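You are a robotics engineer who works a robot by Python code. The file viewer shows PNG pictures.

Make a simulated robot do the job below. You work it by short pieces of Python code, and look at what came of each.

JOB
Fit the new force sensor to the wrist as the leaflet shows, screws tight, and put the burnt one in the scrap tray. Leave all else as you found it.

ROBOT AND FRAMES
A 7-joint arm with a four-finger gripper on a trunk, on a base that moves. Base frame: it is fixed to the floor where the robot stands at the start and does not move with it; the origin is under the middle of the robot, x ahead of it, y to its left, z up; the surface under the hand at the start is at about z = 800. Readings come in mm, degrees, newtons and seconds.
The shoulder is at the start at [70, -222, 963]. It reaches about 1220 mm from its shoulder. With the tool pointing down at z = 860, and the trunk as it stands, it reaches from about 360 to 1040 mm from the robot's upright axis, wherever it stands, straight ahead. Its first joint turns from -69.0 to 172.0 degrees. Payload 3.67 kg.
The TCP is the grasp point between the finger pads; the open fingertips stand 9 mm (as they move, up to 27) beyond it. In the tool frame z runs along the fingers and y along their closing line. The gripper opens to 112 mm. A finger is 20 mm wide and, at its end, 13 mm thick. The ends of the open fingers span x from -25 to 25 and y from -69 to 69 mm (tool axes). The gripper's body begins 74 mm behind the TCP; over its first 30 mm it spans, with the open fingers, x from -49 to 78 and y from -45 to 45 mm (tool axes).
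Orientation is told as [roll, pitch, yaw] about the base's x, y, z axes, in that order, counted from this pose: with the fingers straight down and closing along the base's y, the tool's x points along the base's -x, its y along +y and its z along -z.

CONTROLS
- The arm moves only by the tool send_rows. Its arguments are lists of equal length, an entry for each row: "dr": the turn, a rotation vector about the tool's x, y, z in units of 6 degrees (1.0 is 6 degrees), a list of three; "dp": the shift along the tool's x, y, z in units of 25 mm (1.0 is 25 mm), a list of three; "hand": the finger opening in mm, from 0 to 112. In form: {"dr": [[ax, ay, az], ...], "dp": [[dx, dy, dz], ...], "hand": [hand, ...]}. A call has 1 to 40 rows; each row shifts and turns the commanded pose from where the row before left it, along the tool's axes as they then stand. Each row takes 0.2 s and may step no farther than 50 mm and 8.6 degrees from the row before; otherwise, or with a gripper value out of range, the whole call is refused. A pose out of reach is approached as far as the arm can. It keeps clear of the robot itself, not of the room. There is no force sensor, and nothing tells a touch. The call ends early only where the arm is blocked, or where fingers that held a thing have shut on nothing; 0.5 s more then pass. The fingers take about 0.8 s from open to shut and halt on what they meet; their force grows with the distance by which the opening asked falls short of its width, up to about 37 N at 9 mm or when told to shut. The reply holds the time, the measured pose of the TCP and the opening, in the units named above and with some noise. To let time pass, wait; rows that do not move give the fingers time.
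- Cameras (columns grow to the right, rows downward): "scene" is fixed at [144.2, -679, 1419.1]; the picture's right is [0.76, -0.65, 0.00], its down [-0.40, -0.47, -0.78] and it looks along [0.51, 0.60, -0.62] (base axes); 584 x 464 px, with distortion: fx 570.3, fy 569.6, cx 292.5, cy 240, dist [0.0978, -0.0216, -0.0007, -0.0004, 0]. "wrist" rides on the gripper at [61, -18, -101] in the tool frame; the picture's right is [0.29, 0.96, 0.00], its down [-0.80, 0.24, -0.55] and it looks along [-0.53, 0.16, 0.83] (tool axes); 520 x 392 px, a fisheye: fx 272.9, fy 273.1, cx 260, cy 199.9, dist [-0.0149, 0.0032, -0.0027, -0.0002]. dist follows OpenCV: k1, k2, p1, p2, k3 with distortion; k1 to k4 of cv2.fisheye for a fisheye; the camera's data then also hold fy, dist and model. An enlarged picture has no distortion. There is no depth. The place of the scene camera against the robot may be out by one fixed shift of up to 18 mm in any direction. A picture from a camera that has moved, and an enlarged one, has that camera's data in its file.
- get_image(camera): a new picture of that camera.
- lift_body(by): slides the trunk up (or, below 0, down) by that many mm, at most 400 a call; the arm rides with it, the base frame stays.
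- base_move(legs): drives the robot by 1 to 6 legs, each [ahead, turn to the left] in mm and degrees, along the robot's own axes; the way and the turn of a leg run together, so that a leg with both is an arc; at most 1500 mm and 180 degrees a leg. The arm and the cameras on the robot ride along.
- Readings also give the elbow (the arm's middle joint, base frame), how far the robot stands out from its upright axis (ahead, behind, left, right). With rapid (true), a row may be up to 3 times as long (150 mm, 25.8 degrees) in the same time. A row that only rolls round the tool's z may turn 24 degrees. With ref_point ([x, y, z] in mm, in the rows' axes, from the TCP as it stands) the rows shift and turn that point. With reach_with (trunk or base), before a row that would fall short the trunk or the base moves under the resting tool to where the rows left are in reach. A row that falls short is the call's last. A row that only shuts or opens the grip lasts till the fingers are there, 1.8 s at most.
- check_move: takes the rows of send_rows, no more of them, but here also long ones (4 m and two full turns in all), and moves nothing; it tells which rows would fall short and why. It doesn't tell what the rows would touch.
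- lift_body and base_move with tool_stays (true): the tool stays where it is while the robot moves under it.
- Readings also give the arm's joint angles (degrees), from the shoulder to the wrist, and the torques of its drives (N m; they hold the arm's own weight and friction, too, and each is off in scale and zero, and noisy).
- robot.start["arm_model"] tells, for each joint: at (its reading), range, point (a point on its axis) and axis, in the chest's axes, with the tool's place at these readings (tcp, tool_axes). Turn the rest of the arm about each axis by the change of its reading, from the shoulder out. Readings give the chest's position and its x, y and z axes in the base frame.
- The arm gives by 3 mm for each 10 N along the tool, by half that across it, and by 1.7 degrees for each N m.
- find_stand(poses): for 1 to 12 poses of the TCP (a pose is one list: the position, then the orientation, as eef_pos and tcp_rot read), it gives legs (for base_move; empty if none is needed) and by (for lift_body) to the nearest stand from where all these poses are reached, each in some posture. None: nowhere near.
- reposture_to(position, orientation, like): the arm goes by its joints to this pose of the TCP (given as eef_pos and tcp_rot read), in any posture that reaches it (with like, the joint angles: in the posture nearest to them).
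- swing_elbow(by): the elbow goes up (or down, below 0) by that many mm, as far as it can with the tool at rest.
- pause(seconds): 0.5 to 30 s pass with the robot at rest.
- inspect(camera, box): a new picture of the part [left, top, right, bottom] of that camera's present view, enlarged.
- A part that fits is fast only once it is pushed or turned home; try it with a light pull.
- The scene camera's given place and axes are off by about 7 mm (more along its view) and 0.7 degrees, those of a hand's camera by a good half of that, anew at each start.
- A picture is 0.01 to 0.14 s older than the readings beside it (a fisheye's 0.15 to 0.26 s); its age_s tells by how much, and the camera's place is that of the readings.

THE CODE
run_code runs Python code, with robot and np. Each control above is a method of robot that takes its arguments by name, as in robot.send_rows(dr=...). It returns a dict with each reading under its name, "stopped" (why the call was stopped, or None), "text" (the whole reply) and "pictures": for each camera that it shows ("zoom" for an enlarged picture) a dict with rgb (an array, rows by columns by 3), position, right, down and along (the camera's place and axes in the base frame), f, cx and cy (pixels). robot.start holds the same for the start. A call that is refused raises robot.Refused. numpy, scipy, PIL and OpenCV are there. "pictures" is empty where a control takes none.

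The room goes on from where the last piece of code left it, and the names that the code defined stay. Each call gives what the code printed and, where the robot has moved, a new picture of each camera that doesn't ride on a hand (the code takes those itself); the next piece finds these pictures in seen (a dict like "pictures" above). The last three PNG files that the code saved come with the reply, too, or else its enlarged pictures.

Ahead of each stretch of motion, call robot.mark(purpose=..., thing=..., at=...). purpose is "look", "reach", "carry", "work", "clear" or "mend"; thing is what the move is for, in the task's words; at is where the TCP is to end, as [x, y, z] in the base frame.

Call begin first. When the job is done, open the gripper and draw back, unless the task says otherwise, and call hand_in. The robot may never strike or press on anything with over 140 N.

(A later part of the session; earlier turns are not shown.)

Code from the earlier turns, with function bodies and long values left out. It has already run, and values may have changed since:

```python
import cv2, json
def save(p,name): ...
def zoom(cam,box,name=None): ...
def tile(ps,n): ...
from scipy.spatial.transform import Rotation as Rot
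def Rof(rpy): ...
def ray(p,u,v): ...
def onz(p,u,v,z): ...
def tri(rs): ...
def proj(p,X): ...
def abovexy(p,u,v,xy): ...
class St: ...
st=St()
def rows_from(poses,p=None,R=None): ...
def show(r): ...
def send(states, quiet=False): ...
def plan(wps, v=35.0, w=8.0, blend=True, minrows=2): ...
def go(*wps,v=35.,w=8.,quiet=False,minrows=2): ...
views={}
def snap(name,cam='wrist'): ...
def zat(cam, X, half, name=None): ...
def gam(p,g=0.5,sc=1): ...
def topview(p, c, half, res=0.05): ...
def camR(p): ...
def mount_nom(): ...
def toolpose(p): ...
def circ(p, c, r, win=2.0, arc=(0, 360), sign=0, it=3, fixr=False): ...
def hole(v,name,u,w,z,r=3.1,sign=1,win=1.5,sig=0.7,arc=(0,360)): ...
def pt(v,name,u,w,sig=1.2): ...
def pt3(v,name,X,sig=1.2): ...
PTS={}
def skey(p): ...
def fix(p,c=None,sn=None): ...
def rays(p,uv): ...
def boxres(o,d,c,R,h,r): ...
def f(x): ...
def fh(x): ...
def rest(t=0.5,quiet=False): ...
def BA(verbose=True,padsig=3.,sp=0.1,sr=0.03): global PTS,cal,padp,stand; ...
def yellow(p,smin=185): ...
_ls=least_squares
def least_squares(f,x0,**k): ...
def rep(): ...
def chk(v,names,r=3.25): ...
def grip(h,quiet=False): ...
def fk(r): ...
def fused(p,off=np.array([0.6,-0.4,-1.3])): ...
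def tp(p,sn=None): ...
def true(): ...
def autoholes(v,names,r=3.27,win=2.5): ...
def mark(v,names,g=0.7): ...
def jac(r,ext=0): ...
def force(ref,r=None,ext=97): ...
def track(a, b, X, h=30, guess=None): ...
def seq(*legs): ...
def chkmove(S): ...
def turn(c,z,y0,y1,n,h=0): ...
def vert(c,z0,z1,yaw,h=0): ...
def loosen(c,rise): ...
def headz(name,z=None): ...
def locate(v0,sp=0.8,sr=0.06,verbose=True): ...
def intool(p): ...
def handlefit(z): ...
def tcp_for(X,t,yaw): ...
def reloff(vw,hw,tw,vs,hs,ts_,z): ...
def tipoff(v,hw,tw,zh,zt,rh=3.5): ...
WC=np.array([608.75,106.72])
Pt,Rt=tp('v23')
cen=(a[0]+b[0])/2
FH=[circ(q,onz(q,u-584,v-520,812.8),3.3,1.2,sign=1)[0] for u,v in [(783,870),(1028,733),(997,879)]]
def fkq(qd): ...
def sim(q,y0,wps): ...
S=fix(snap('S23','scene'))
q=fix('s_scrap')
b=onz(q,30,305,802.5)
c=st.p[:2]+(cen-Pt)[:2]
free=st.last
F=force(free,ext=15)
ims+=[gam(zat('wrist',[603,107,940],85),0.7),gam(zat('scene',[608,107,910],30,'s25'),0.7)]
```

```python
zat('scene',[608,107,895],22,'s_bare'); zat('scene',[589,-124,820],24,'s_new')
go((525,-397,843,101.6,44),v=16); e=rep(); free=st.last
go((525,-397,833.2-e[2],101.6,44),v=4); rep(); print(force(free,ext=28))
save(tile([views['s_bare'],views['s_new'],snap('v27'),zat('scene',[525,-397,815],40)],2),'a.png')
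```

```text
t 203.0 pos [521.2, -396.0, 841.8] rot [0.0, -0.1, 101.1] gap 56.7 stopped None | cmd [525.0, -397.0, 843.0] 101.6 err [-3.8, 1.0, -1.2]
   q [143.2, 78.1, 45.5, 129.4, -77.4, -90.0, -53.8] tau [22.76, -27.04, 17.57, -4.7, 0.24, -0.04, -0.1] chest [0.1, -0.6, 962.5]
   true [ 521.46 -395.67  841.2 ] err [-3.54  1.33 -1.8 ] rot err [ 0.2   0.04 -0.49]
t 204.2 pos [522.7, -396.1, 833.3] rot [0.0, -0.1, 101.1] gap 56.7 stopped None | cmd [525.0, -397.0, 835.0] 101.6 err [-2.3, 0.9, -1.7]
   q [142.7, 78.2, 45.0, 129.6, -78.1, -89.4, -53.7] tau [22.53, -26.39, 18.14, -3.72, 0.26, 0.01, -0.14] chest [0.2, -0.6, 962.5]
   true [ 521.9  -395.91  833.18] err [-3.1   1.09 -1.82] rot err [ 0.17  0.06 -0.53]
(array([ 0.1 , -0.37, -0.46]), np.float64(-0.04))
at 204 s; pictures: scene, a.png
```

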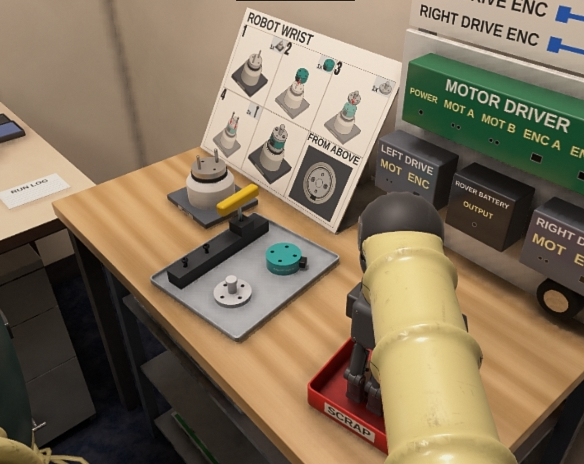

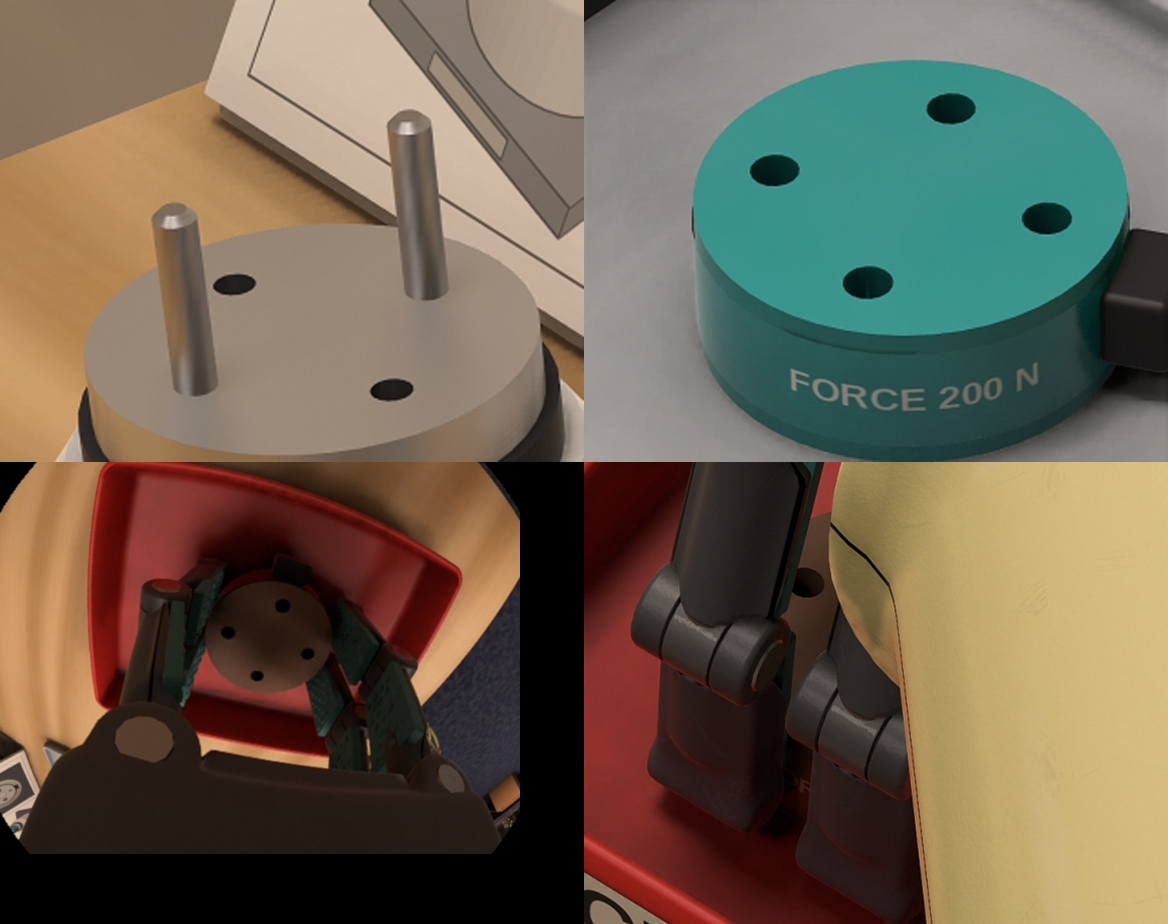

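```python
q=fix('s_new'); SH={n:circ(q,PTS[n],3.27,1.2,sign=1)[0] for n in ('sa','sb','sc','sd')}; SC=np.mean(list(SH.values()),0)
ang=np.degrees(np.arctan2(*(SH['sa']-SH['sc'])[[1,0]])); print(SC,ang)
q=fix('s_bare'); print(circ(q,onz(q,234,284,882.3),2.8,1,sign=1),circ(q,onz(q,391,389,882.3),2.8,1,sign=1),onz(q,175,209,909.3),onz(q,409,116,909.3))
send([[525,-397,st.p[2]-1.0,101.6,44]],True)
robot.mark(purpose='clear',thing='burnt force sensor',at=[525,-397,880])
grip(76)
robot.mark(purpose='reach',thing='new force sensor',at=[SC[0],SC[1],833])
go((525,-397,878,101.6,76),(532,-365,892,104,76),(582,-150,888,121,76),(SC[0]+1,SC[1]-0.5,868,ang+0.5,76),v=32); rest(); rep(); print(st.last['elbow'])
snap('v28'); zat('wrist',SC,70,'v28_se'); zat('scene',[525,-397,815],85,'s28')
save(tile([views['v28'],mark('v28_se',['sa','sb','sc','sd']),views['s28']],2),'a.png')
autoholes('v28_se',['sa','sb','sc','sd']); Pt,Rt=locate('v28'); print(SC-Pt)
```

```text
[ 589.31 -124.8   826.73] 122.71447284141342
(array([608.88, 125.89, 882.3 ]), np.float64(2.863405913912579), np.float64(0.030023934334754143)) (array([608.83,  87.91, 882.3 ]), np.float64(2.854771067778776), np.float64(0.020679277807222674)) [590.08 106.72 909.3 ] [627.92 106.65 909.3 ]
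t 205.3 pos [521.4, -396.6, 833.0] rot [0.1, -0.1, 101.1] gap 76.2 stopped None | cmd [525.0, -397.0, 834.0] 101.6 err [-3.6, 0.4, -1.0]
   q [142.6, 78.1, 45.0, 129.6, -78.1, -89.3, -53.7] tau [22.2, -26.64, 17.05, -3.73, 0.17, 0.01, -0.06] chest [0.2, -0.5, 962.5]
t 208.2 pos [588.5, -125.4, 867.1] rot [0.1, 0.0, 122.9] gap 76.2 stopped None | cmd [590.3, -125.3, 868.0] 123.2 err [-1.8, -0.1, -0.9]
   q [130.5, 41.8, 58.2, 122.9, -66.0, -73.3, -53.9] tau [36.18, -9.01, 16.63, -7.36, 0.11, -0.08, 0.02] chest [0.0, -0.3, 962.7]
t 208.7 pos [588.5, -125.4, 867.2] rot [0.0, -0.1, 123.0] gap 76.2 stopped None | cmd [590.3, -125.3, 868.0] 123.2 err [-1.8, -0.1, -0.8]
   q [130.5, 41.9, 58.2, 123.0, -66.0, -73.2, -53.9] tau [36.16, -9.19, 16.1, -6.96, 0.11, 0.08, 0.0] chest [0.2, -0.2, 962.7]
   true [ 588.87 -124.85  866.83] err [-1.44  0.45 -1.17] rot err [ 0.01  0.08 -0.26]
[391.3, -544.1, 1215.0]
v28_se sa [ 580.27 -108.94  826.72] r 3.23 e 0.02 [250.26 348.59]
v28_se sb [ 606.47 -114.65  826.73] r 3.26 e 0.02 [169.1  217.43]
v28_se sc [ 600.77 -140.84  826.72] r 3.29 e 0.03 [320.78 136.96]
v28_se sd [ 574.58 -135.15  826.73] r 3.25 e 0.03 [392.87 280.87]
locate [-1.01  0.09  0.3   0.    0.   -0.  ] res [-0.0, 0.1, 0.2, 0.1, 0.0, -0.1, -0.1, 0.1] 
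   TCP [ 587.87 -124.77  867.12] err [-2.44  0.54 -0.88] rot err [ 0.01  0.08 -0.26]
[  1.44  -0.04 -40.4 ]
at 209 s; pictures: scene, a.png
```

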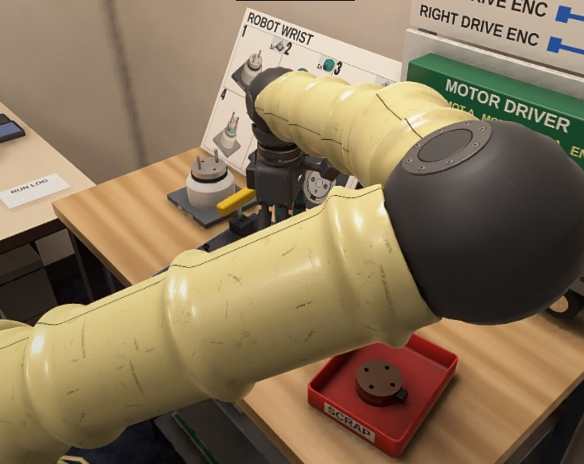

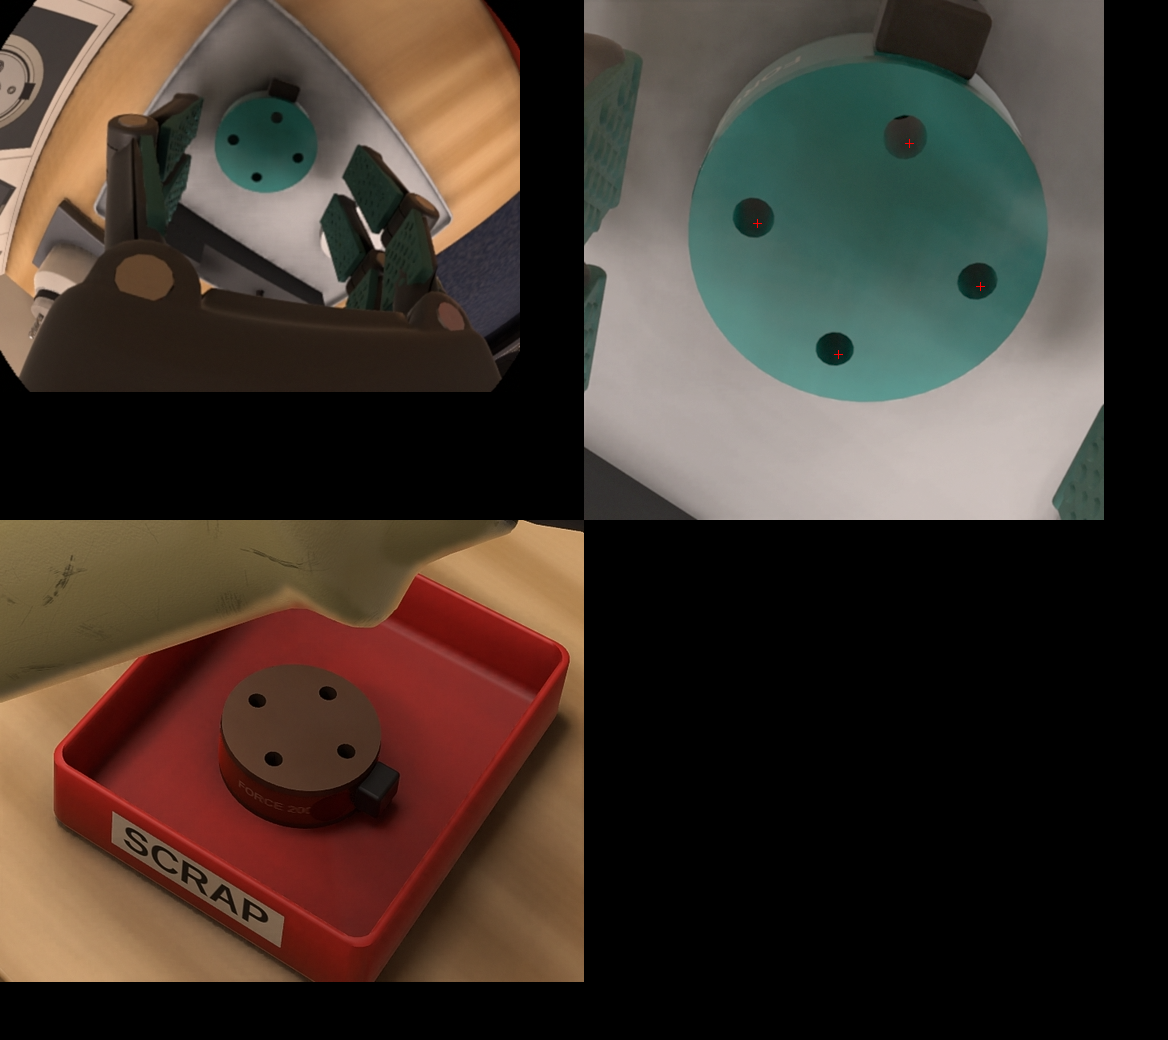

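```python
c=st.p[:2]+(SC-Pt)[:2]; y=ang+0.27
go((*c,856,y,76),(*c,834.4,y,76),v=13); rep()
grip(44); rep()
robot.mark(purpose='carry',thing='new force sensor',at=[*WC,911])
go((*c,860,y,44),(c[0],c[1]+8,930,105,44),(598,-60,962,78,44),(606,85,960,8,44),(607.8,106.3,945.5,0.4,44),v=30,w=8.4); rest(); rep(); print(st.last['elbow'])
snap('v29'); Pt,Rt=tp('v29'); zat('wrist',Pt+[-3,0,-6],85,'v29_se'); zat('wrist',[575,107,830],95,'v29_base'); zat('wrist',[728,40,835],75,'v29_leaf'); z=zat('scene',[603,107,915],26,'s29'); z['tool']='v29'
save(tile([views['v29_se'],views['v29_base'],mark('v29_leaf',['L1','L2','L3','L4']),gam(views['s29'],0.7)],2),'a.png')
```

```text
t 210.0 pos [590.9, -127.0, 833.8] rot [0.1, 0.0, 122.4] gap 76.2 stopped None | cmd [591.8, -125.3, 834.4] 123.0 err [-0.9, -1.7, -0.6]
   q [128.8, 41.3, 56.0, 123.6, -68.7, -70.4, -52.5] tau [36.73, -8.31, 15.58, -7.0, 0.04, 0.03, -0.07] chest [0.1, -0.3, 962.7]
   true [ 590.88 -125.76  833.25] err [-0.88 -0.42 -1.15] rot err [-0.04  0.14 -0.57]
t 210.6 pos [590.7, -127.1, 833.7] rot [0.2, 0.0, 122.5] gap 56.6 stopped None | cmd [591.8, -125.3, 834.4] 123.0 err [-1.1, -1.8, -0.7]
   q [128.8, 41.3, 56.0, 123.7, -68.7, -70.4, -52.5] tau [36.49, -9.51, 16.17, -6.25, 0.51, 0.14, -0.09] chest [0.2, -0.3, 962.7]
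   true [ 590.35 -125.74  833.01] err [-1.41 -0.4  -1.39] rot err [-0.07  0.2  -0.5 ]
t 214.4 pos [608.9, 107.5, 944.8] rot [0.0, 0.2, 0.1] gap 56.6 stopped None | cmd [607.8, 106.3, 945.5] 0.4 err [1.1, 1.2, -0.7]
   q [146.4, 6.7, 48.5, 105.6, -33.5, -59.8, 59.9] tau [37.23, 8.02, 10.46, -13.48, 0.1, 0.0, -0.15] chest [-0.1, -0.4, 963.2]
t 214.9 pos [608.6, 107.6, 945.1] rot [0.0, 0.2, 0.2] gap 56.6 stopped None | cmd [607.8, 106.3, 945.5] 0.4 err [0.8, 1.3, -0.4]
   q [146.5, 6.7, 48.5, 105.6, -33.5, -59.8, 59.8] tau [35.85, 8.45, 11.09, -13.68, 0.29, 0.0, 0.0] chest [-0.2, -0.4, 963.2]
   true [608.64 106.87 945.22] err [ 0.84  0.57 -0.28] rot err [-0.02  0.18 -0.22]
[375.0, -255.6, 1383.7]
at 215 s; pictures: scene, a.png
```

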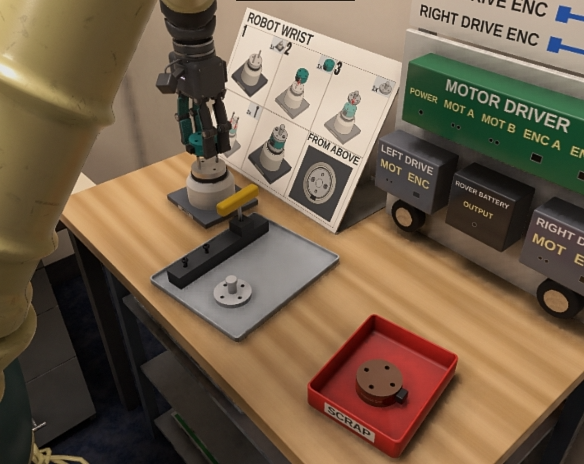

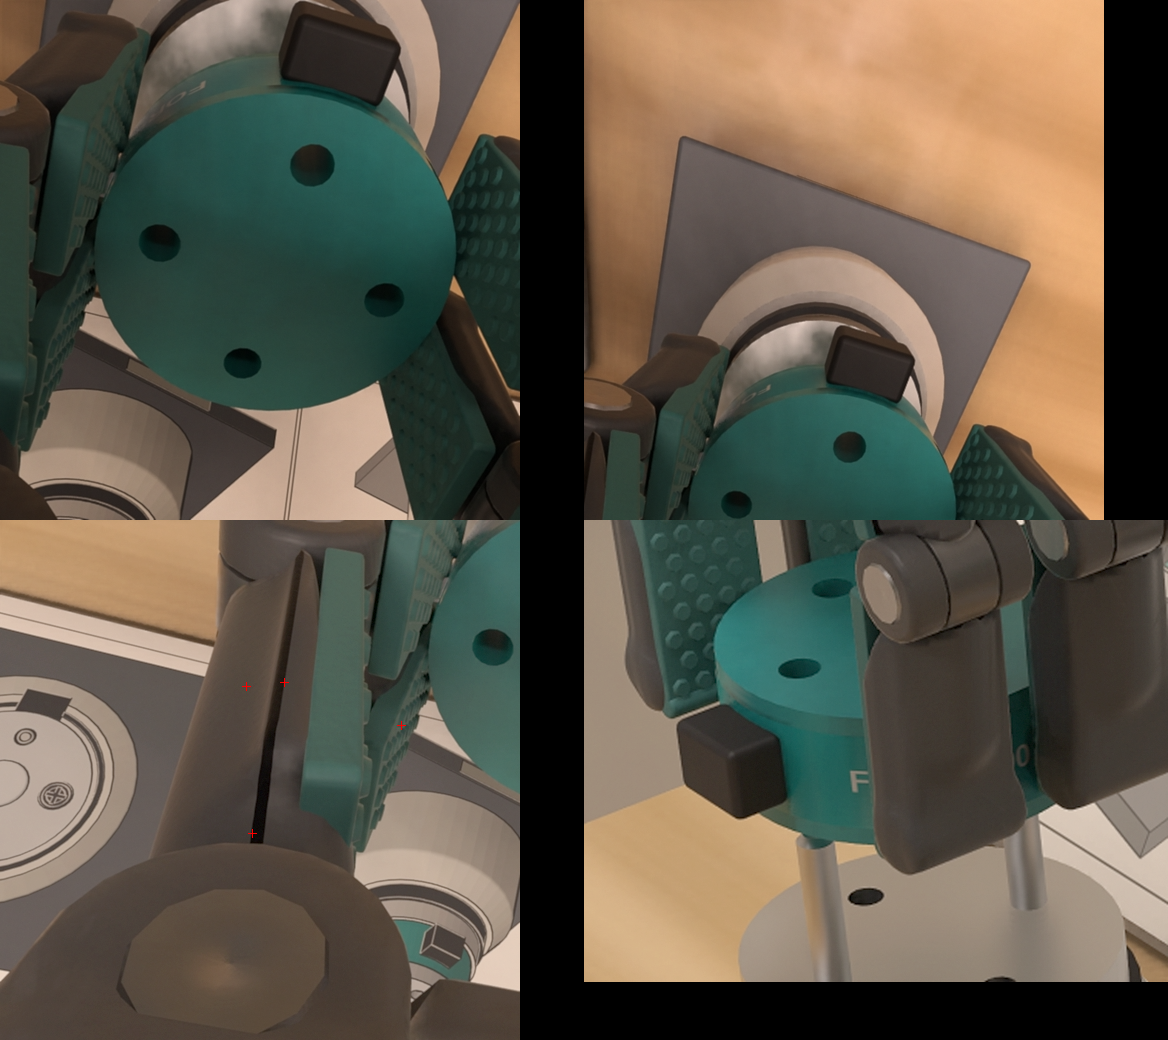

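```python
PIN=np.array([[589.85,106.68,909.3],[627.85,106.68,909.3]])
# locate v23 by the pins, then take the base plate's corners as landmarks
p=fix('v23_fl'); PTS['pinF'],PTS['pinB']=PIN
pt('v23_fl','pinF',*proj(p,circ(p,onz(p,331,173,909.3),1.8,0.4)[0])[0],0.7); pt('v23_fl','pinB',246,418,1.5); locate('v23')
p=fix('v23_base'); PTS['bR']=onz(p,116,637-520,813.5); PTS['bL']=onz(p,467,767-520,813.5); print(PTS['bR'],PTS['bL'])
def match(v,n,ref,half=9,sig=0.7):
    a=topview(fix(ref),PTS[n],half,0.15); b=topview(fix(v),PTS[n],half+4.5,0.15)
    m=cv2.matchTemplate(b,a,cv2.TM_CCOEFF_NORMED); j,i=np.unravel_index(m.argmax(),m.shape); c0=(m.shape[0]-1)/2
    sub=lambda l,c,r: 0.5*(l-r)/(l-2*c+r)
    X=PTS[n]-0.15*np.array([j+sub(*m[j-1:j+2,i])-c0,i+sub(*m[j,i-1:i+2])-c0,0]); print(v,n,X-PTS[n],round(float(m.max()),3)); pt(v,n,*proj(fix(v),X)[0],sig)
match('v29_base','bR','v23_base'); match('v29_base','bL','v23_base')
def discpose(v,uvs,z):
    q=intool(views[v]); px=[proj(q,circ(q,onz(q,*uv,z),3.28,0.9,sign=0)[0])[0] for uv in uvs]
    M=19.02*np.array([[1,0,0],[0,1,0],[-1,0,0],[0,-1,0.]])
    s=_ls(lambda x:(proj(q,M@Rot.from_rotvec(np.radians(x[3:])).as_matrix().T+x[:3])-px).ravel(),[0,0,z,0,0,0]); print('disc',s.x,s.fun); return M@Rot.from_rotvec(np.radians(s.x[3:])).as_matrix().T+s.x[:3],s.x
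Hs,x=discpose('v29_se',[(312,165),(384,300),(242,363),(159,242)],6.5)
PTS['Tn1'],PTS['Tn2']=Hs[0],Hs[1]
q=fix('s29')
for n,uv in (('Tn1',(799-584,668-520)),): pt('s29',n,*proj(q,circ(q,onz(q,*uv,938.7),3.28,0.9,sign=1)[0])[0],0.7)
Pt,Rt=locate('v29'); W_=Hs@Rt.T+Pt; print(W_); print('need',PIN-W_[[0,2]])
```

```text
locate [ 0.05  0.29  0.49  0.   -0.    0.  ] res [-0.1, -0.2, 0.3, 0.7] 
   TCP [609.69 107.45 942.12] err [ 1.89  1.15 -3.38] rot err [ 0.07 -0.05 -0.2 ]
[549.29  43.2  813.5 ] [550.04 171.05 813.5 ]
v29_base bR [-0.28 -0.53  0.  ] 0.995
v29_base bL [-0.38 -0.34  0.  ] 0.998
disc [-1.17 -0.19  6.8   0.13 -0.01 -0.3 ] [ 0.    0.02 -0.   -0.01  0.01  0.01 -0.01 -0.02]
locate [ 0.29  0.38 -0.62  0.01 -0.   -0.01] res [-0.0, -0.1, 0.4, 0.4, -0.1, -0.2] 
   TCP [608.92 107.24 944.6 ] err [ 1.12  0.94 -0.9 ] rot err [-0.    0.18 -0.23]
[[591.05 106.9  937.86]
 [609.91 126.08 937.76]
 [629.09 107.22 937.75]
 [610.23  88.04 937.85]]
need [[ -1.2   -0.22 -28.56]
 [ -1.24  -0.54 -28.45]]
at 215 s; pictures: none, as the robot has not moved
```

```python
free=st.last; c=st.p[:2]+[-1.15,-0.38]; y=st.yaw-0.45; z0=st.p[2]
go((*c,z0-2,y,44),(*c,z0-11,y,44),v=3.5); rep(); F=force(free,ext=28); print(F)
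ims=[gam(zat('scene',[603,107,905],26),0.7)]
if F[0][2]<8:
    go((*c,z0-31,y,44),v=6); rep(); F=force(free,ext=28); print(F)
    if F[0][2]<10:
        robot.mark(purpose='work',thing='new force sensor: press home',at=[*WC,911])
        go((*c,z0-36.5,y,44),v=4); rep(); print(force(free,ext=28))
    ims+=[gam(zat('scene',[603,107,895],26),0.7),gam(zat('wrist',[603,107,904],85),0.7)]
save(tile(ims,2),'a.png')
```

```text
t 216.2 pos [607.6, 108.3, 934.6] rot [0.0, 0.1, -0.3] gap 56.6 stopped None | cmd [606.6, 105.9, 934.5] -0.0 err [1.0, 2.4, 0.1]
   q [146.0, 6.5, 48.2, 106.4, -34.2, -58.5, 61.0] tau [36.57, 7.57, 10.97, -14.49, 0.45, -0.08, -0.08] chest [0.5, 0.7, 963.9]
   true [607.6  107.76 934.3 ] err [ 0.95  1.84 -0.2 ] rot err [-0.03  0.06 -0.31]
(array([ 0.42, -0.02, -0.9 ]), np.float64(-0.08))
t 217.7 pos [607.6, 106.5, 913.2] rot [0.0, 0.2, -0.3] gap 56.6 stopped None | cmd [606.6, 105.9, 914.5] -0.0 err [1.0, 0.6, -1.3]
   q [145.1, 5.8, 47.3, 107.2, -34.7, -56.5, 61.2] tau [36.49, 8.83, 10.63, -13.24, 0.17, 0.03, -0.02] chest [0.3, 0.7, 963.9]
   true [607.4  107.13 913.75] err [ 0.75  1.21 -0.75] rot err [-0.04  0.17 -0.24]
(array([-0.42,  0.38,  0.18]), np.float64(-0.02))
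t 218.4 pos [607.9, 107.3, 912.1] rot [0.2, 0.2, -0.3] gap 56.6 stopped None | cmd [606.6, 105.9, 909.0] -0.0 err [1.2, 1.4, 3.1]
   q [145.0, 5.8, 47.1, 107.3, -34.7, -56.1, 61.2] tau [33.78, 6.18, 7.58, -12.2, -0.21, -0.31, 0.01] chest [0.1, 0.7, 964.1]
   true [607.65 106.9  911.71] err [1.   0.98 2.71] rot err [ 0.16  0.16 -0.31]
(array([-1.66,  2.36,  6.14]), np.float64(0.01))
at 218 s; pictures: scene, a.png
```

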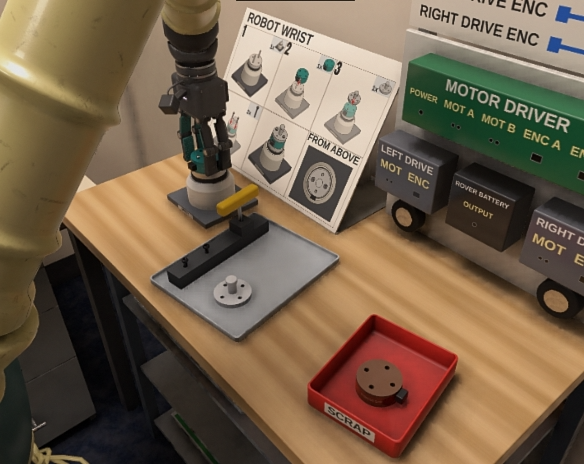

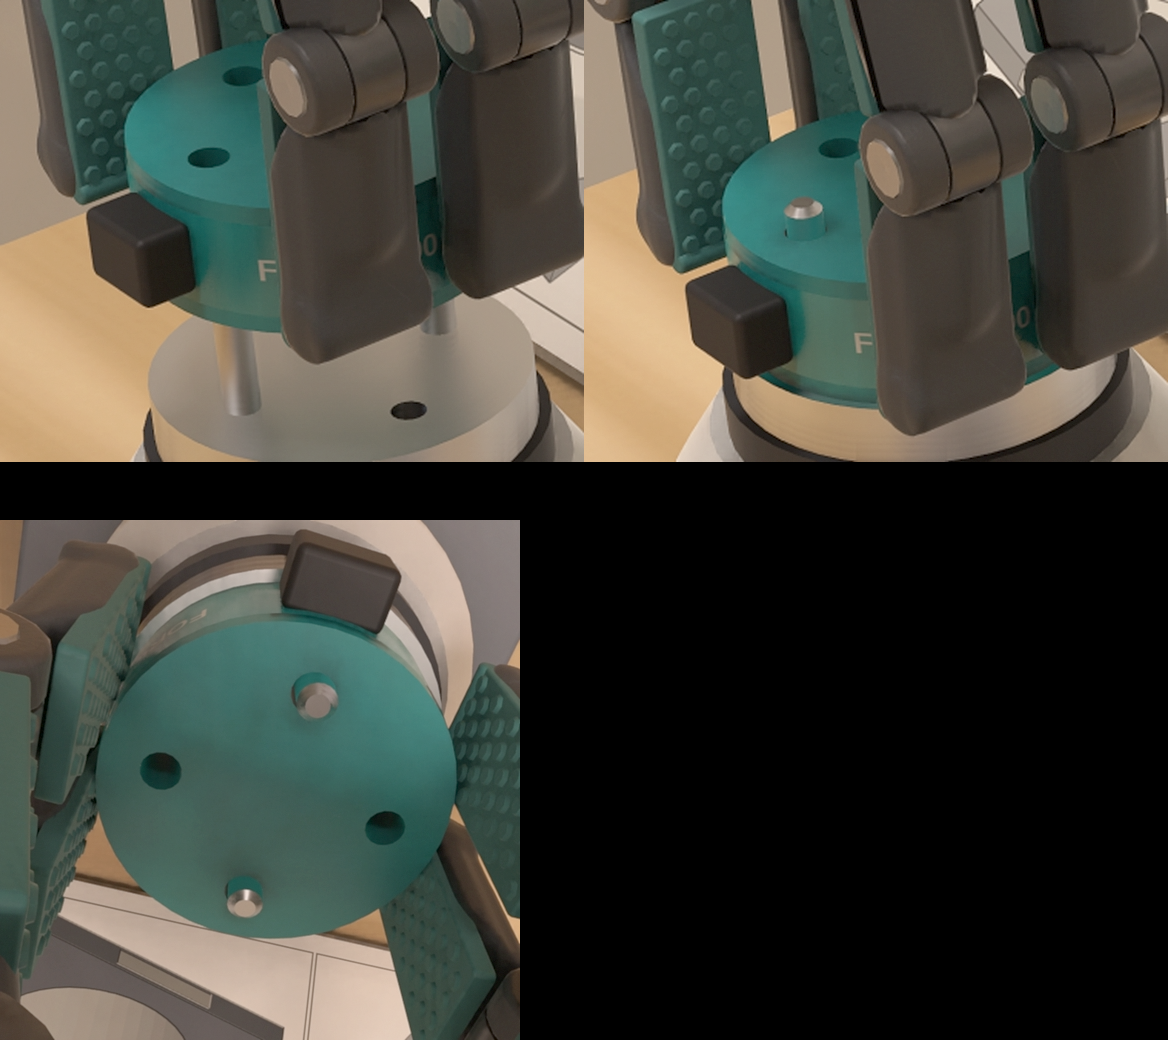

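```python
zat('scene',[484,-130,820],24,'s30_fl'); q=fix('s30_fl'); FH=[circ(q,X,3.3,1.2,sign=1)[0] for X in FH]; FC=(FH[0]+FH[1])/2; fa=np.degrees(np.arctan2(*(FH[1]-FH[0])[[1,0]])); print(FC,fa)
robot.mark(purpose='clear',thing='new force sensor',at=[*WC,945])
send([[*c,st.p[2]+2,y,44],[*c,st.p[2]+2,y,76]])
robot.mark(purpose='reach',thing='flange',at=[FC[0],FC[1],846.5])
go((*c,943,y,76),(595,85,955,y,72),(528,-12,950,y,55),(490,-105,912,y,38),(FC[0]+1.5,FC[1]-0.8,876,fa+0.35,36),v=32); rest(); rep()
snap('v30'); zat('wrist',FC+[-4,0,0],55,'v30_fl'); zat('scene',[608,107,895],26,'s30')
save(tile([gam(views['v30_fl'],0.8),gam(views['s30'],0.7)],2),'a.png')
p=fix('v30_fl'); Pt,Rt=tp('v30')
a=circ(p,FH[0],3.3,2,sign=1); b=circ(p,2*FC-FH[2],3.3,2,sign=1); print(a,b,a[0]-FH[0],b[0]-(2*FC-FH[2]),Pt)
q=fix('s30'); print(circ(q,[608.85,125.7,904.3],3.3,1.2,sign=1),circ(q,[608.85,87.7,904.3],3.3,1.2,sign=1)); print(circ(fix('s23'),[608.85,125.7,904.3],3.3,1.2,sign=1))
```

```text
[ 482.87 -129.2   812.8 ] -0.5274299715050847
t 219.4 pos [607.3, 105.3, 910.2] rot [0.1, 0.2, -0.3] gap 75.7 stopped None | cmd [606.6, 105.9, 911.0] -0.0 err [0.6, -0.6, -0.8]
   q [144.8, 6.0, 47.3, 107.3, -35.1, -56.2, 61.4] tau [36.28, 8.29, 9.82, -13.16, 0.15, 0.01, -0.1] chest [-1.0, -0.3, 962.1]
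t 222.2 pos [484.4, -130.2, 873.3] rot [0.2, -0.1, -0.6] gap 37.5 stopped None | cmd [484.4, -130.0, 876.0] -0.2 err [0.0, -0.2, -2.7]
   q [158.2, 28.2, 32.3, 136.1, -48.2, -49.8, 61.4] tau [26.53, -9.07, 10.09, -11.07, 0.22, -0.03, -0.12] chest [-0.2, -1.2, 963.1]
t 222.7 pos [484.6, -129.9, 873.8] rot [0.1, -0.1, -0.6] gap 37.5 stopped None | cmd [484.4, -130.0, 876.0] -0.2 err [0.2, 0.1, -2.2]
   q [158.2, 28.1, 32.4, 136.0, -48.2, -49.9, 61.4] tau [25.32, -8.23, 9.7, -10.81, 0.23, -0.18, -0.2] chest [-0.2, -1.2, 963.0]
   true [ 483.76 -129.39  874.07] err [-0.61  0.61 -1.93] rot err [-0.01 -0.13 -0.43]
(array([ 464.55, -129.25,  812.8 ]), np.float64(3.2837757719357215), np.float64(0.020551254836692845)) (array([ 483.67, -110.44,  812.8 ]), np.float64(3.276539236190054), np.float64(0.022860586356016288)) [ 0.68 -0.22  0.  ] [ 0.64 -0.25  0.  ] [ 483.76 -129.39  874.07]
(array([608.82, 125.7 , 904.3 ]), np.float64(3.4103410047166824), np.float64(0.27317955136181915)) (array([609.1 ,  88.53, 904.3 ]), np.float64(3.2529733438401767), np.float64(0.30917950113189785))
(array([608.54, 125.67, 904.3 ]), np.float64(3.2582263815980905), np.float64(0.03870216762876466))
at 223 s; pictures: scene, a.png
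```

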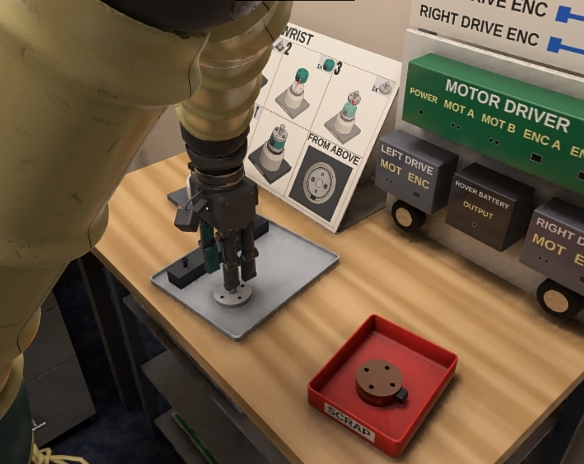

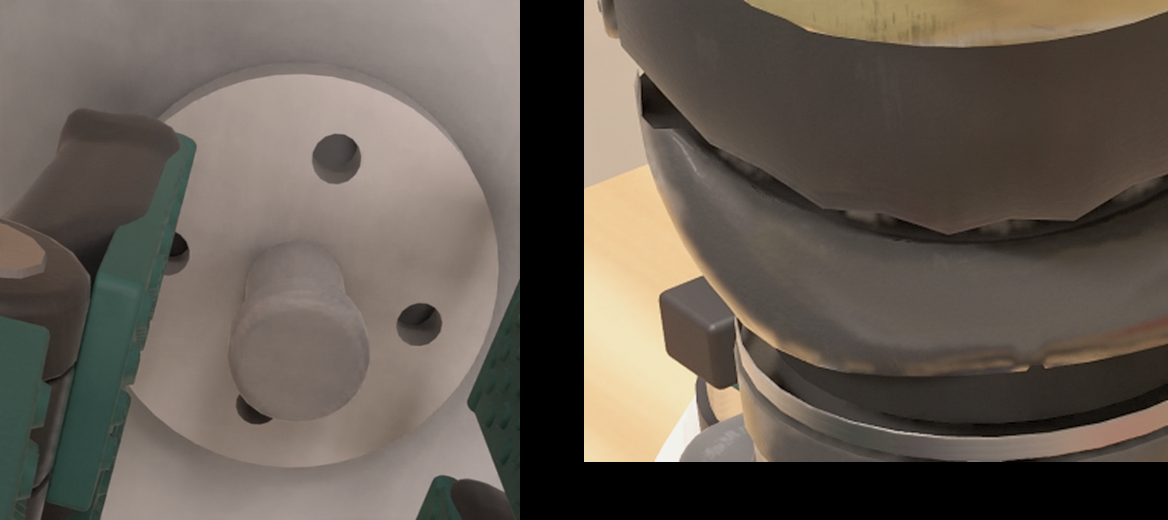

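```python
c=st.p[:2]+(FC+[0.66,-0.23,0]-Pt)[:2]; y=st.yaw
go((*c,866,y,36),(*c,848.3,y,36),v=10); rep()
grip(0); rep()
robot.mark(purpose='carry',thing='flange',at=[*WC,946.2])
go((*c,875,y,0),(490,-105,922,y,0),(522,-18,968,0.2,0),(596,90,974,0.4,0),(607.9,106.2,968,0.4,0),(607.9,106.2,958,0.4,0),v=30); rest(); rep()
snap('v31'); Pt,Rt=tp('v31'); zat('wrist',Pt+[-6,0,-32],62,'v31_fl'); zat('wrist',[575,107,830],95,'v31_base'); z=zat('scene',[605,107,915],24,'s31'); z['tool']='v31'
save(tile([gam(views['v31_fl'],0.7),views['v31_base'],gam(views['s31'],0.7)],2),'a.png')
```

```text
t 224.1 pos [482.3, -127.2, 847.4] rot [0.1, -0.1, -0.6] gap 37.5 stopped None | cmd [484.1, -130.0, 848.3] -0.2 err [-1.8, 2.8, -0.9]
   q [156.3, 26.1, 30.7, 137.0, -50.5, -45.9, 63.0] tau [26.28, -7.13, 8.5, -8.85, 0.13, 0.05, -0.04] chest [-0.2, -1.2, 963.0]
   true [ 482.81 -128.15  846.72] err [-1.33  1.9  -1.58] rot err [ 0.01 -0.12 -0.45]
t 224.9 pos [482.4, -127.5, 847.2] rot [0.1, -0.1, -0.6] gap 13.9 stopped None | cmd [484.1, -130.0, 848.3] -0.2 err [-1.7, 2.5, -1.1]
   q [156.3, 26.2, 30.7, 137.0, -50.5, -45.8, 62.9] tau [25.43, -7.58, 9.28, -9.94, 0.16, -0.15, -0.15] chest [-0.2, -1.2, 963.0]
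   true [ 482.99 -128.17  846.7 ] err [-1.15  1.88 -1.6 ] rot err [ 0.08 -0.14 -0.42]
t 227.9 pos [609.9, 105.9, 959.7] rot [-0.1, 0.1, -0.3] gap 13.9 stopped None | cmd [607.9, 106.2, 958.0] 0.4 err [2.0, -0.3, 1.7]
   q [147.2, 7.0, 48.9, 105.0, -32.9, -60.9, 59.7] tau [36.3, 8.16, 10.57, -13.78, 0.08, -0.04, -0.09] chest [0.1, -1.3, 962.9]
t 228.4 pos [608.7, 107.5, 959.3] rot [-0.1, 0.0, -0.2] gap 13.9 stopped None | cmd [607.9, 106.2, 958.0] 0.4 err [0.8, 1.3, 1.3]
   q [147.2, 7.0, 48.9, 105.0, -32.9, -60.9, 59.7] tau [35.15, 7.55, 11.03, -13.31, 0.26, 0.06, 0.04] chest [-0.1, -1.0, 962.9]
   true [608.42 107.36 959.04] err [0.52 1.16 1.04] rot err [ 0.02 -0.01 -0.54]
at 228 s; pictures: scene, a.png
```

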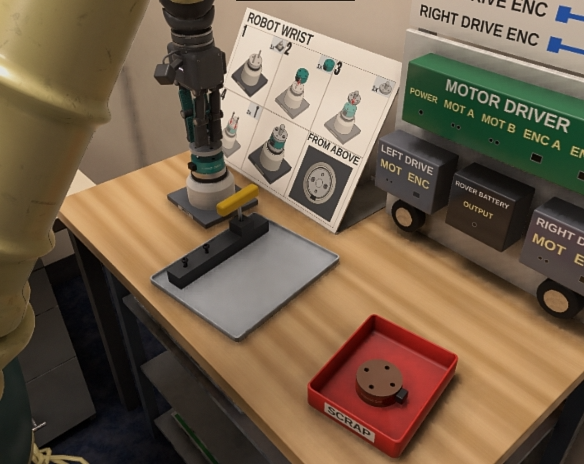

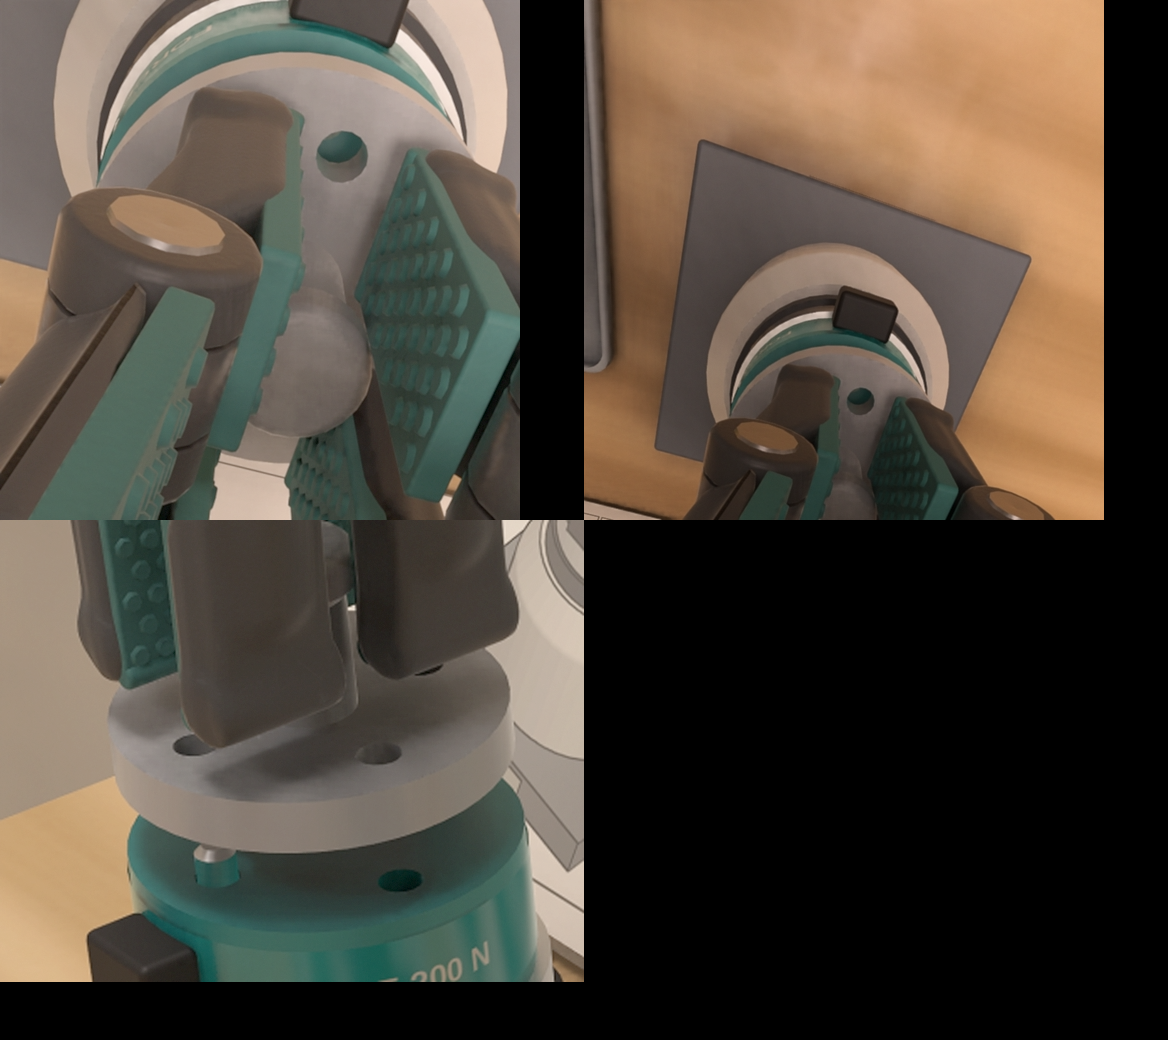

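```python
match('v31_base','bR','v23_base'); match('v31_base','bL','v23_base'); Pt,Rt=locate('v31')
p=fix('v31_fl'); zt=Pt[2]-33.9; a=circ(p,onz(p,342,157,zt),3.3,0.8); print('wrist front hole',a)
q=fix('s31'); b=circ(q,onz(q,194,226,zt),3.28,0.9,sign=1,arc=(110,300),fixr=True); r2=circ(q,onz(q,379,232,zt),3.28,0.9,sign=1); print(b,r2)
X,e=tri([ray(p,*proj(p,a[0])[0]),ray(q,*proj(q,b[0])[0])]); print(X,e); Y=onz(q,*proj(q,r2[0])[0],X[2]); print(Y,Y-X)
print('rim',circ(q,[608.8,106.7,X[2]],29.1,1.5,arc=(130,330)))
print('sensor hole',circ(q,[608.85,87.7,904.3],3.3,1.2,sign=1))
print('knob',circ(p,[608.6,107,X[2]+23.5],9.1,1.0,arc=(0,200)))
```

```text
v31_base bR [-0.41  0.04  0.  ] 0.995
v31_base bL [-0.49 -0.2   0.  ] 0.998
locate [ 0.42  0.03  0.27  0.   -0.   -0.01] res [-0.2, -0.1, 0.1, 0.3] 
   TCP [608.83 107.39 959.31] err [0.93 1.19 1.31] rot err [ 0.02 -0.01 -0.54]
wrist front hole (array([589.66, 108.09, 925.41]), np.float64(3.3014371349491674), np.float64(0.01989595506521935))
(array([589.43, 107.54, 925.41]), 3.28, np.float64(0.02087152015739635)) (array([607.5 ,  87.46, 925.41]), np.float64(3.1326093882766926), np.float64(0.08651396817250112))
[589.77 108.15 925.03] [0.01, 0.01]
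[607.86  88.05 925.03] [ 18.09 -20.1    0.  ]
rim (array([608.8 , 107.25, 925.03]), np.float64(29.042026689455895), np.float64(0.05918139548353096))
sensor hole (array([608.62,  87.48, 904.3 ]), np.float64(3.244124155763449), np.float64(0.04539909489715388))
knob (array([609.39, 107.49, 948.53]), np.float64(9.093105826017688), np.float64(0.048892548224719334))
at 228 s; pictures: none, as the robot has not moved
```

```python
free=st.last; c=st.p[:2]+[0.05,-0.5]; y=st.yaw+2.85; z0=st.p[2]
go((*c,z0-3,y,0),(*c,z0-11.5,y,0),v=3,w=2); rep(); F=force(free,ext=40); print(F)
ims=[gam(zat('scene',[605,107,910],24),0.7)]
if F[0][2]<6:
    robot.mark(purpose='work',thing='flange: press home',at=[*WC,946.3])
    go((*c,z0-15.5,y,0),v=4); rep(); print(force(free,ext=40))
    ims+=[gam(zat('scene',[605,107,910],24),0.7),gam(zat('wrist',[603,107,915],62),0.7)]
save(tile(ims,2),'a.png')
```

```text
t 229.9 pos [608.1, 106.8, 946.5] rot [0.1, 0.1, 2.9] gap 13.9 stopped None | cmd [607.9, 105.7, 946.5] 3.2 err [0.2, 1.1, 0.0]
   q [146.3, 7.1, 48.8, 105.7, -34.0, -60.0, 57.5] tau [36.31, 8.07, 10.27, -13.58, 0.03, -0.2, 0.14] chest [-0.1, -1.0, 962.9]
   true [608.55 105.68 946.17] err [ 0.6  -0.02 -0.33] rot err [ 0.04  0.09 -0.4 ]
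(array([-0.42,  1.49, -1.11]), np.float64(0.1))
t 230.6 pos [608.0, 106.9, 946.3] rot [0.1, -0.1, 2.9] gap 13.9 stopped None | cmd [607.9, 105.7, 942.5] 3.2 err [0.1, 1.2, 3.8]
   q [146.3, 7.0, 48.8, 105.7, -34.0, -59.8, 57.5] tau [30.66, 5.49, 8.35, -10.21, 0.31, -0.1, -0.1] chest [-0.5, -1.1, 963.0]
   true [608.02 106.22 946.1 ] err [0.07 0.52 3.6 ] rot err [ 0.09 -0.07 -0.37]
(array([0.28, 0.61, 8.52]), np.float64(-0.14))
at 231 s; pictures: scene, a.png
```

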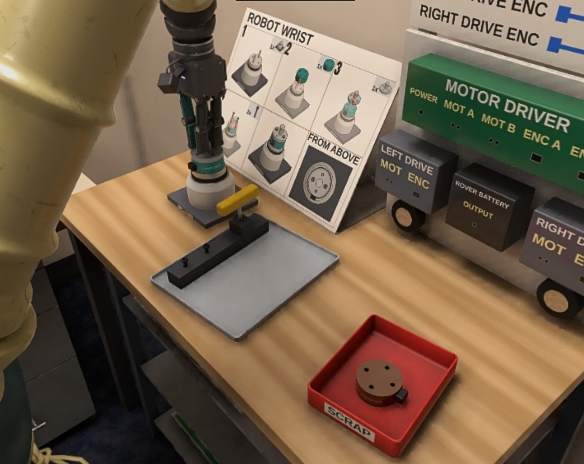

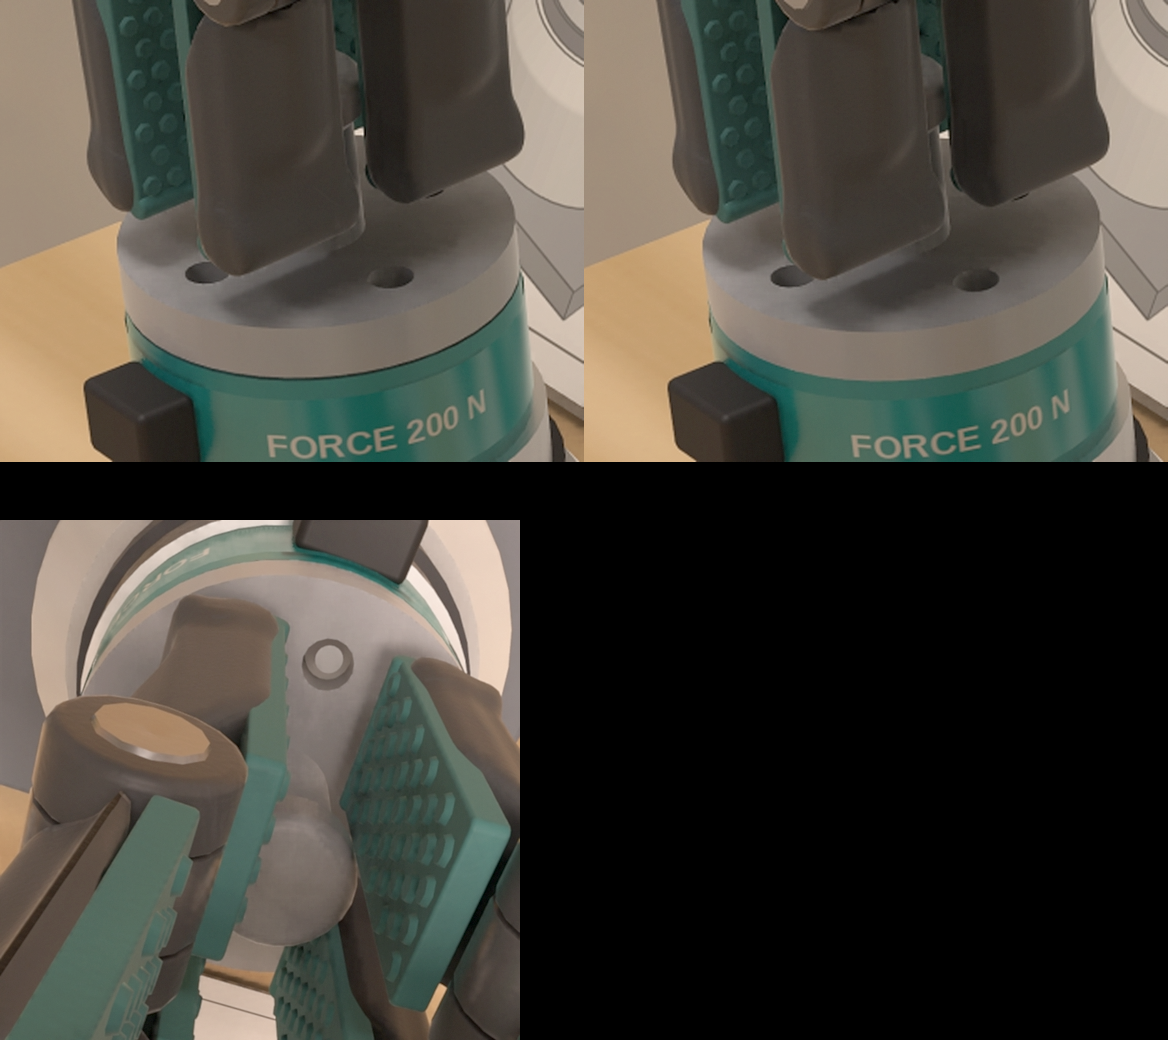

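```python
zat('scene',[475,-44,836],24,'s32'); q=fix('s32')
for n in ('h1','h2'): print(n,PTS[n],circ(q,PTS[n]+[0,0,15.0],4.4,1.5,arc=(0,130),sign=1,fixr=True))
robot.mark(purpose='clear',thing='flange',at=[*WC,975])
send([[*c,st.p[2]+3,y,0],[*c,st.p[2]+3,y,34]])
g=tcp_for(PTS['h1']+[0,-0.2,13],[18.6,0,22],82.5); print(g)
robot.mark(purpose='reach',thing='screw (far)',at=g.tolist())
go((*c,974,y,34),(585,95,980,10,32),(475,0,930,68,26),(g[0],g[1]+2,900,82.5,24),(g[0]-0.5,g[1]-0.5,886,82.5,24),v=30,w=8.4); rest(); rep()
snap('v33'); zat('wrist',PTS['h1']+[0,0,10],30,'v33_h1'); save(tile([gam(views['v33_h1'],0.6),views['v33']],2),'a.png')
```

```text
h1 [452.73 -47.32 828.73] (array([453.46, -48.13, 843.73]), 4.4, np.float64(0.055175931644714904))
h2 [497.34 -41.27 828.73] (array([497.53, -41.29, 843.73]), 4.4, np.float64(0.04129216602781405))
t 231.3 pos [608.2, 107.2, 944.4] rot [0.1, -0.1, 2.9] gap 33.6 stopped None | cmd [607.9, 105.7, 945.5] 3.2 err [0.3, 1.5, -1.1]
   q [146.4, 6.9, 48.7, 105.8, -34.0, -59.7, 57.6] tau [34.85, 9.17, 9.89, -13.94, 0.18, 0.15, -0.08] chest [-0.1, -1.1, 962.8]
[455.36 -29.11 863.73]
t 234.4 pos [455.4, -27.1, 886.8] rot [0.0, -0.1, 82.1] gap 24.8 stopped None | cmd [454.9, -29.6, 886.0] 82.5 err [0.5, 2.5, 0.8]
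   q [141.0, 30.2, 59.0, 134.6, -56.8, -62.3, 1.7] tau [30.29, -4.97, 12.54, -9.7, 0.35, -0.18, -0.07] chest [-0.3, -1.4, 962.7]
t 234.9 pos [454.9, -27.5, 886.9] rot [0.0, 0.0, 82.1] gap 24.8 stopped None | cmd [454.9, -29.6, 886.0] 82.5 err [0.0, 2.1, 0.9]
   q [141.0, 30.1, 59.0, 134.7, -56.8, -62.2, 1.9] tau [30.74, -5.06, 12.98, -9.59, 0.18, -0.04, -0.03] chest [-0.1, -1.2, 962.7]
   true [454.33 -27.09 885.94] err [-0.53  2.52 -0.06] rot err [ 0.04 -0.05 -0.46]
at 235 s; pictures: scene, a.png
```

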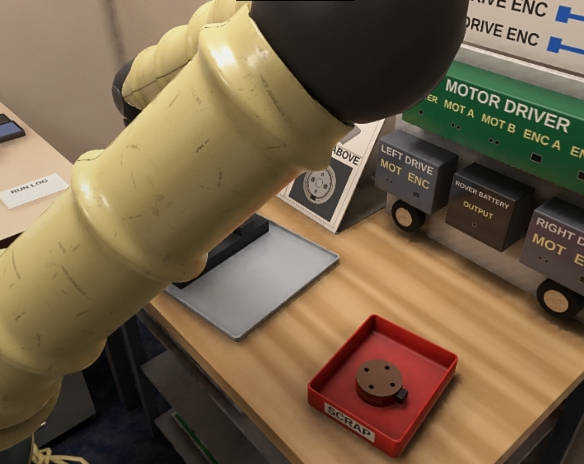

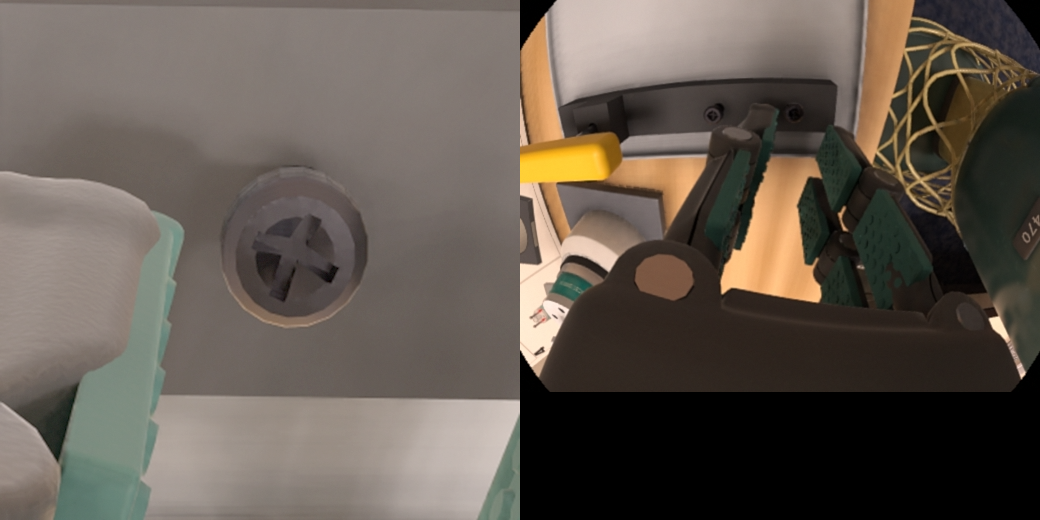

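```python
p=fix('v33_h1'); Pt,Rt=tp('v33'); Hc=onz(p,295,258,843.7); print(Hc,circ(p,Hc-[0,0,1.3],5.43,0.6,arc=(10,190),fixr=False)); t=Rt.T@(Hc-Pt); print(t)
d=Rt@(t-[18.6,0,t[2]]); c=st.p[:2]+d[:2]; print(d); y=st.yaw
go((*c,878,y,24),(*c,864,y,24),v=8); rep()
grip(2); rep(); ims=[gam(zat('wrist',PTS['h1']+[0,0,10],30),0.6)]
robot.mark(purpose='carry',thing='screw (far)',at=[608.8,144.3,941.5])
go((*c,900,y,2),v=10); rep()
Pt,Rt=true(); ims.append(gam(zat('wrist',Pt+Rt@[18,0,35],30,'v34_s'),0.6)); save(tile(ims,2),'a.png')
```

```text
[454.51 -48.27 843.7 ] (array([454.53, -48.09, 842.4 ]), np.float64(5.292557879320838), np.float64(0.030831772922212064))
[20.99 -3.08 42.22]
[ 2.72 -2.79  0.  ]
t 236.4 pos [458.2, -30.5, 864.2] rot [-0.1, 0.0, 82.1] gap 24.8 stopped None | cmd [457.6, -32.4, 864.0] 82.5 err [0.6, 1.9, 0.2]
   q [139.9, 29.5, 57.0, 135.4, -59.4, -60.1, 2.6] tau [29.72, -4.09, 11.55, -8.8, 0.09, -0.05, -0.13] chest [-0.2, -1.2, 962.7]
   true [457.72 -30.72 863.64] err [ 0.14  1.68 -0.36] rot err [ 0.03 -0.05 -0.39]
t 237.0 pos [457.4, -30.3, 863.1] rot [0.0, -0.1, 82.1] gap 11.0 stopped None | cmd [457.6, -32.4, 864.0] 82.5 err [-0.2, 2.1, -0.9]
   q [139.9, 29.5, 57.0, 135.5, -59.4, -60.0, 2.7] tau [31.02, -4.22, 12.18, -7.79, 0.12, -0.15, -0.13] chest [-0.1, -1.2, 962.7]
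   true [456.61 -30.72 863.01] err [-0.97  1.68 -0.99] rot err [ 0.08 -0.01 -0.41]
t 238.6 pos [456.4, -30.8, 899.3] rot [0.0, -0.1, 82.1] gap 11.0 stopped None | cmd [457.6, -32.4, 900.0] 82.5 err [-1.2, 1.6, -0.7]
   q [141.9, 31.0, 59.3, 134.1, -55.5, -63.5, 0.4] tau [29.27, -5.49, 12.1, -9.63, 0.11, 0.0, 0.01] chest [-0.1, -1.2, 962.9]
   true [456.81 -31.33 898.46] err [-0.77  1.06 -1.54] rot err [ 0.1  -0.03 -0.43]
at 239 s; pictures: scene, a.png
```

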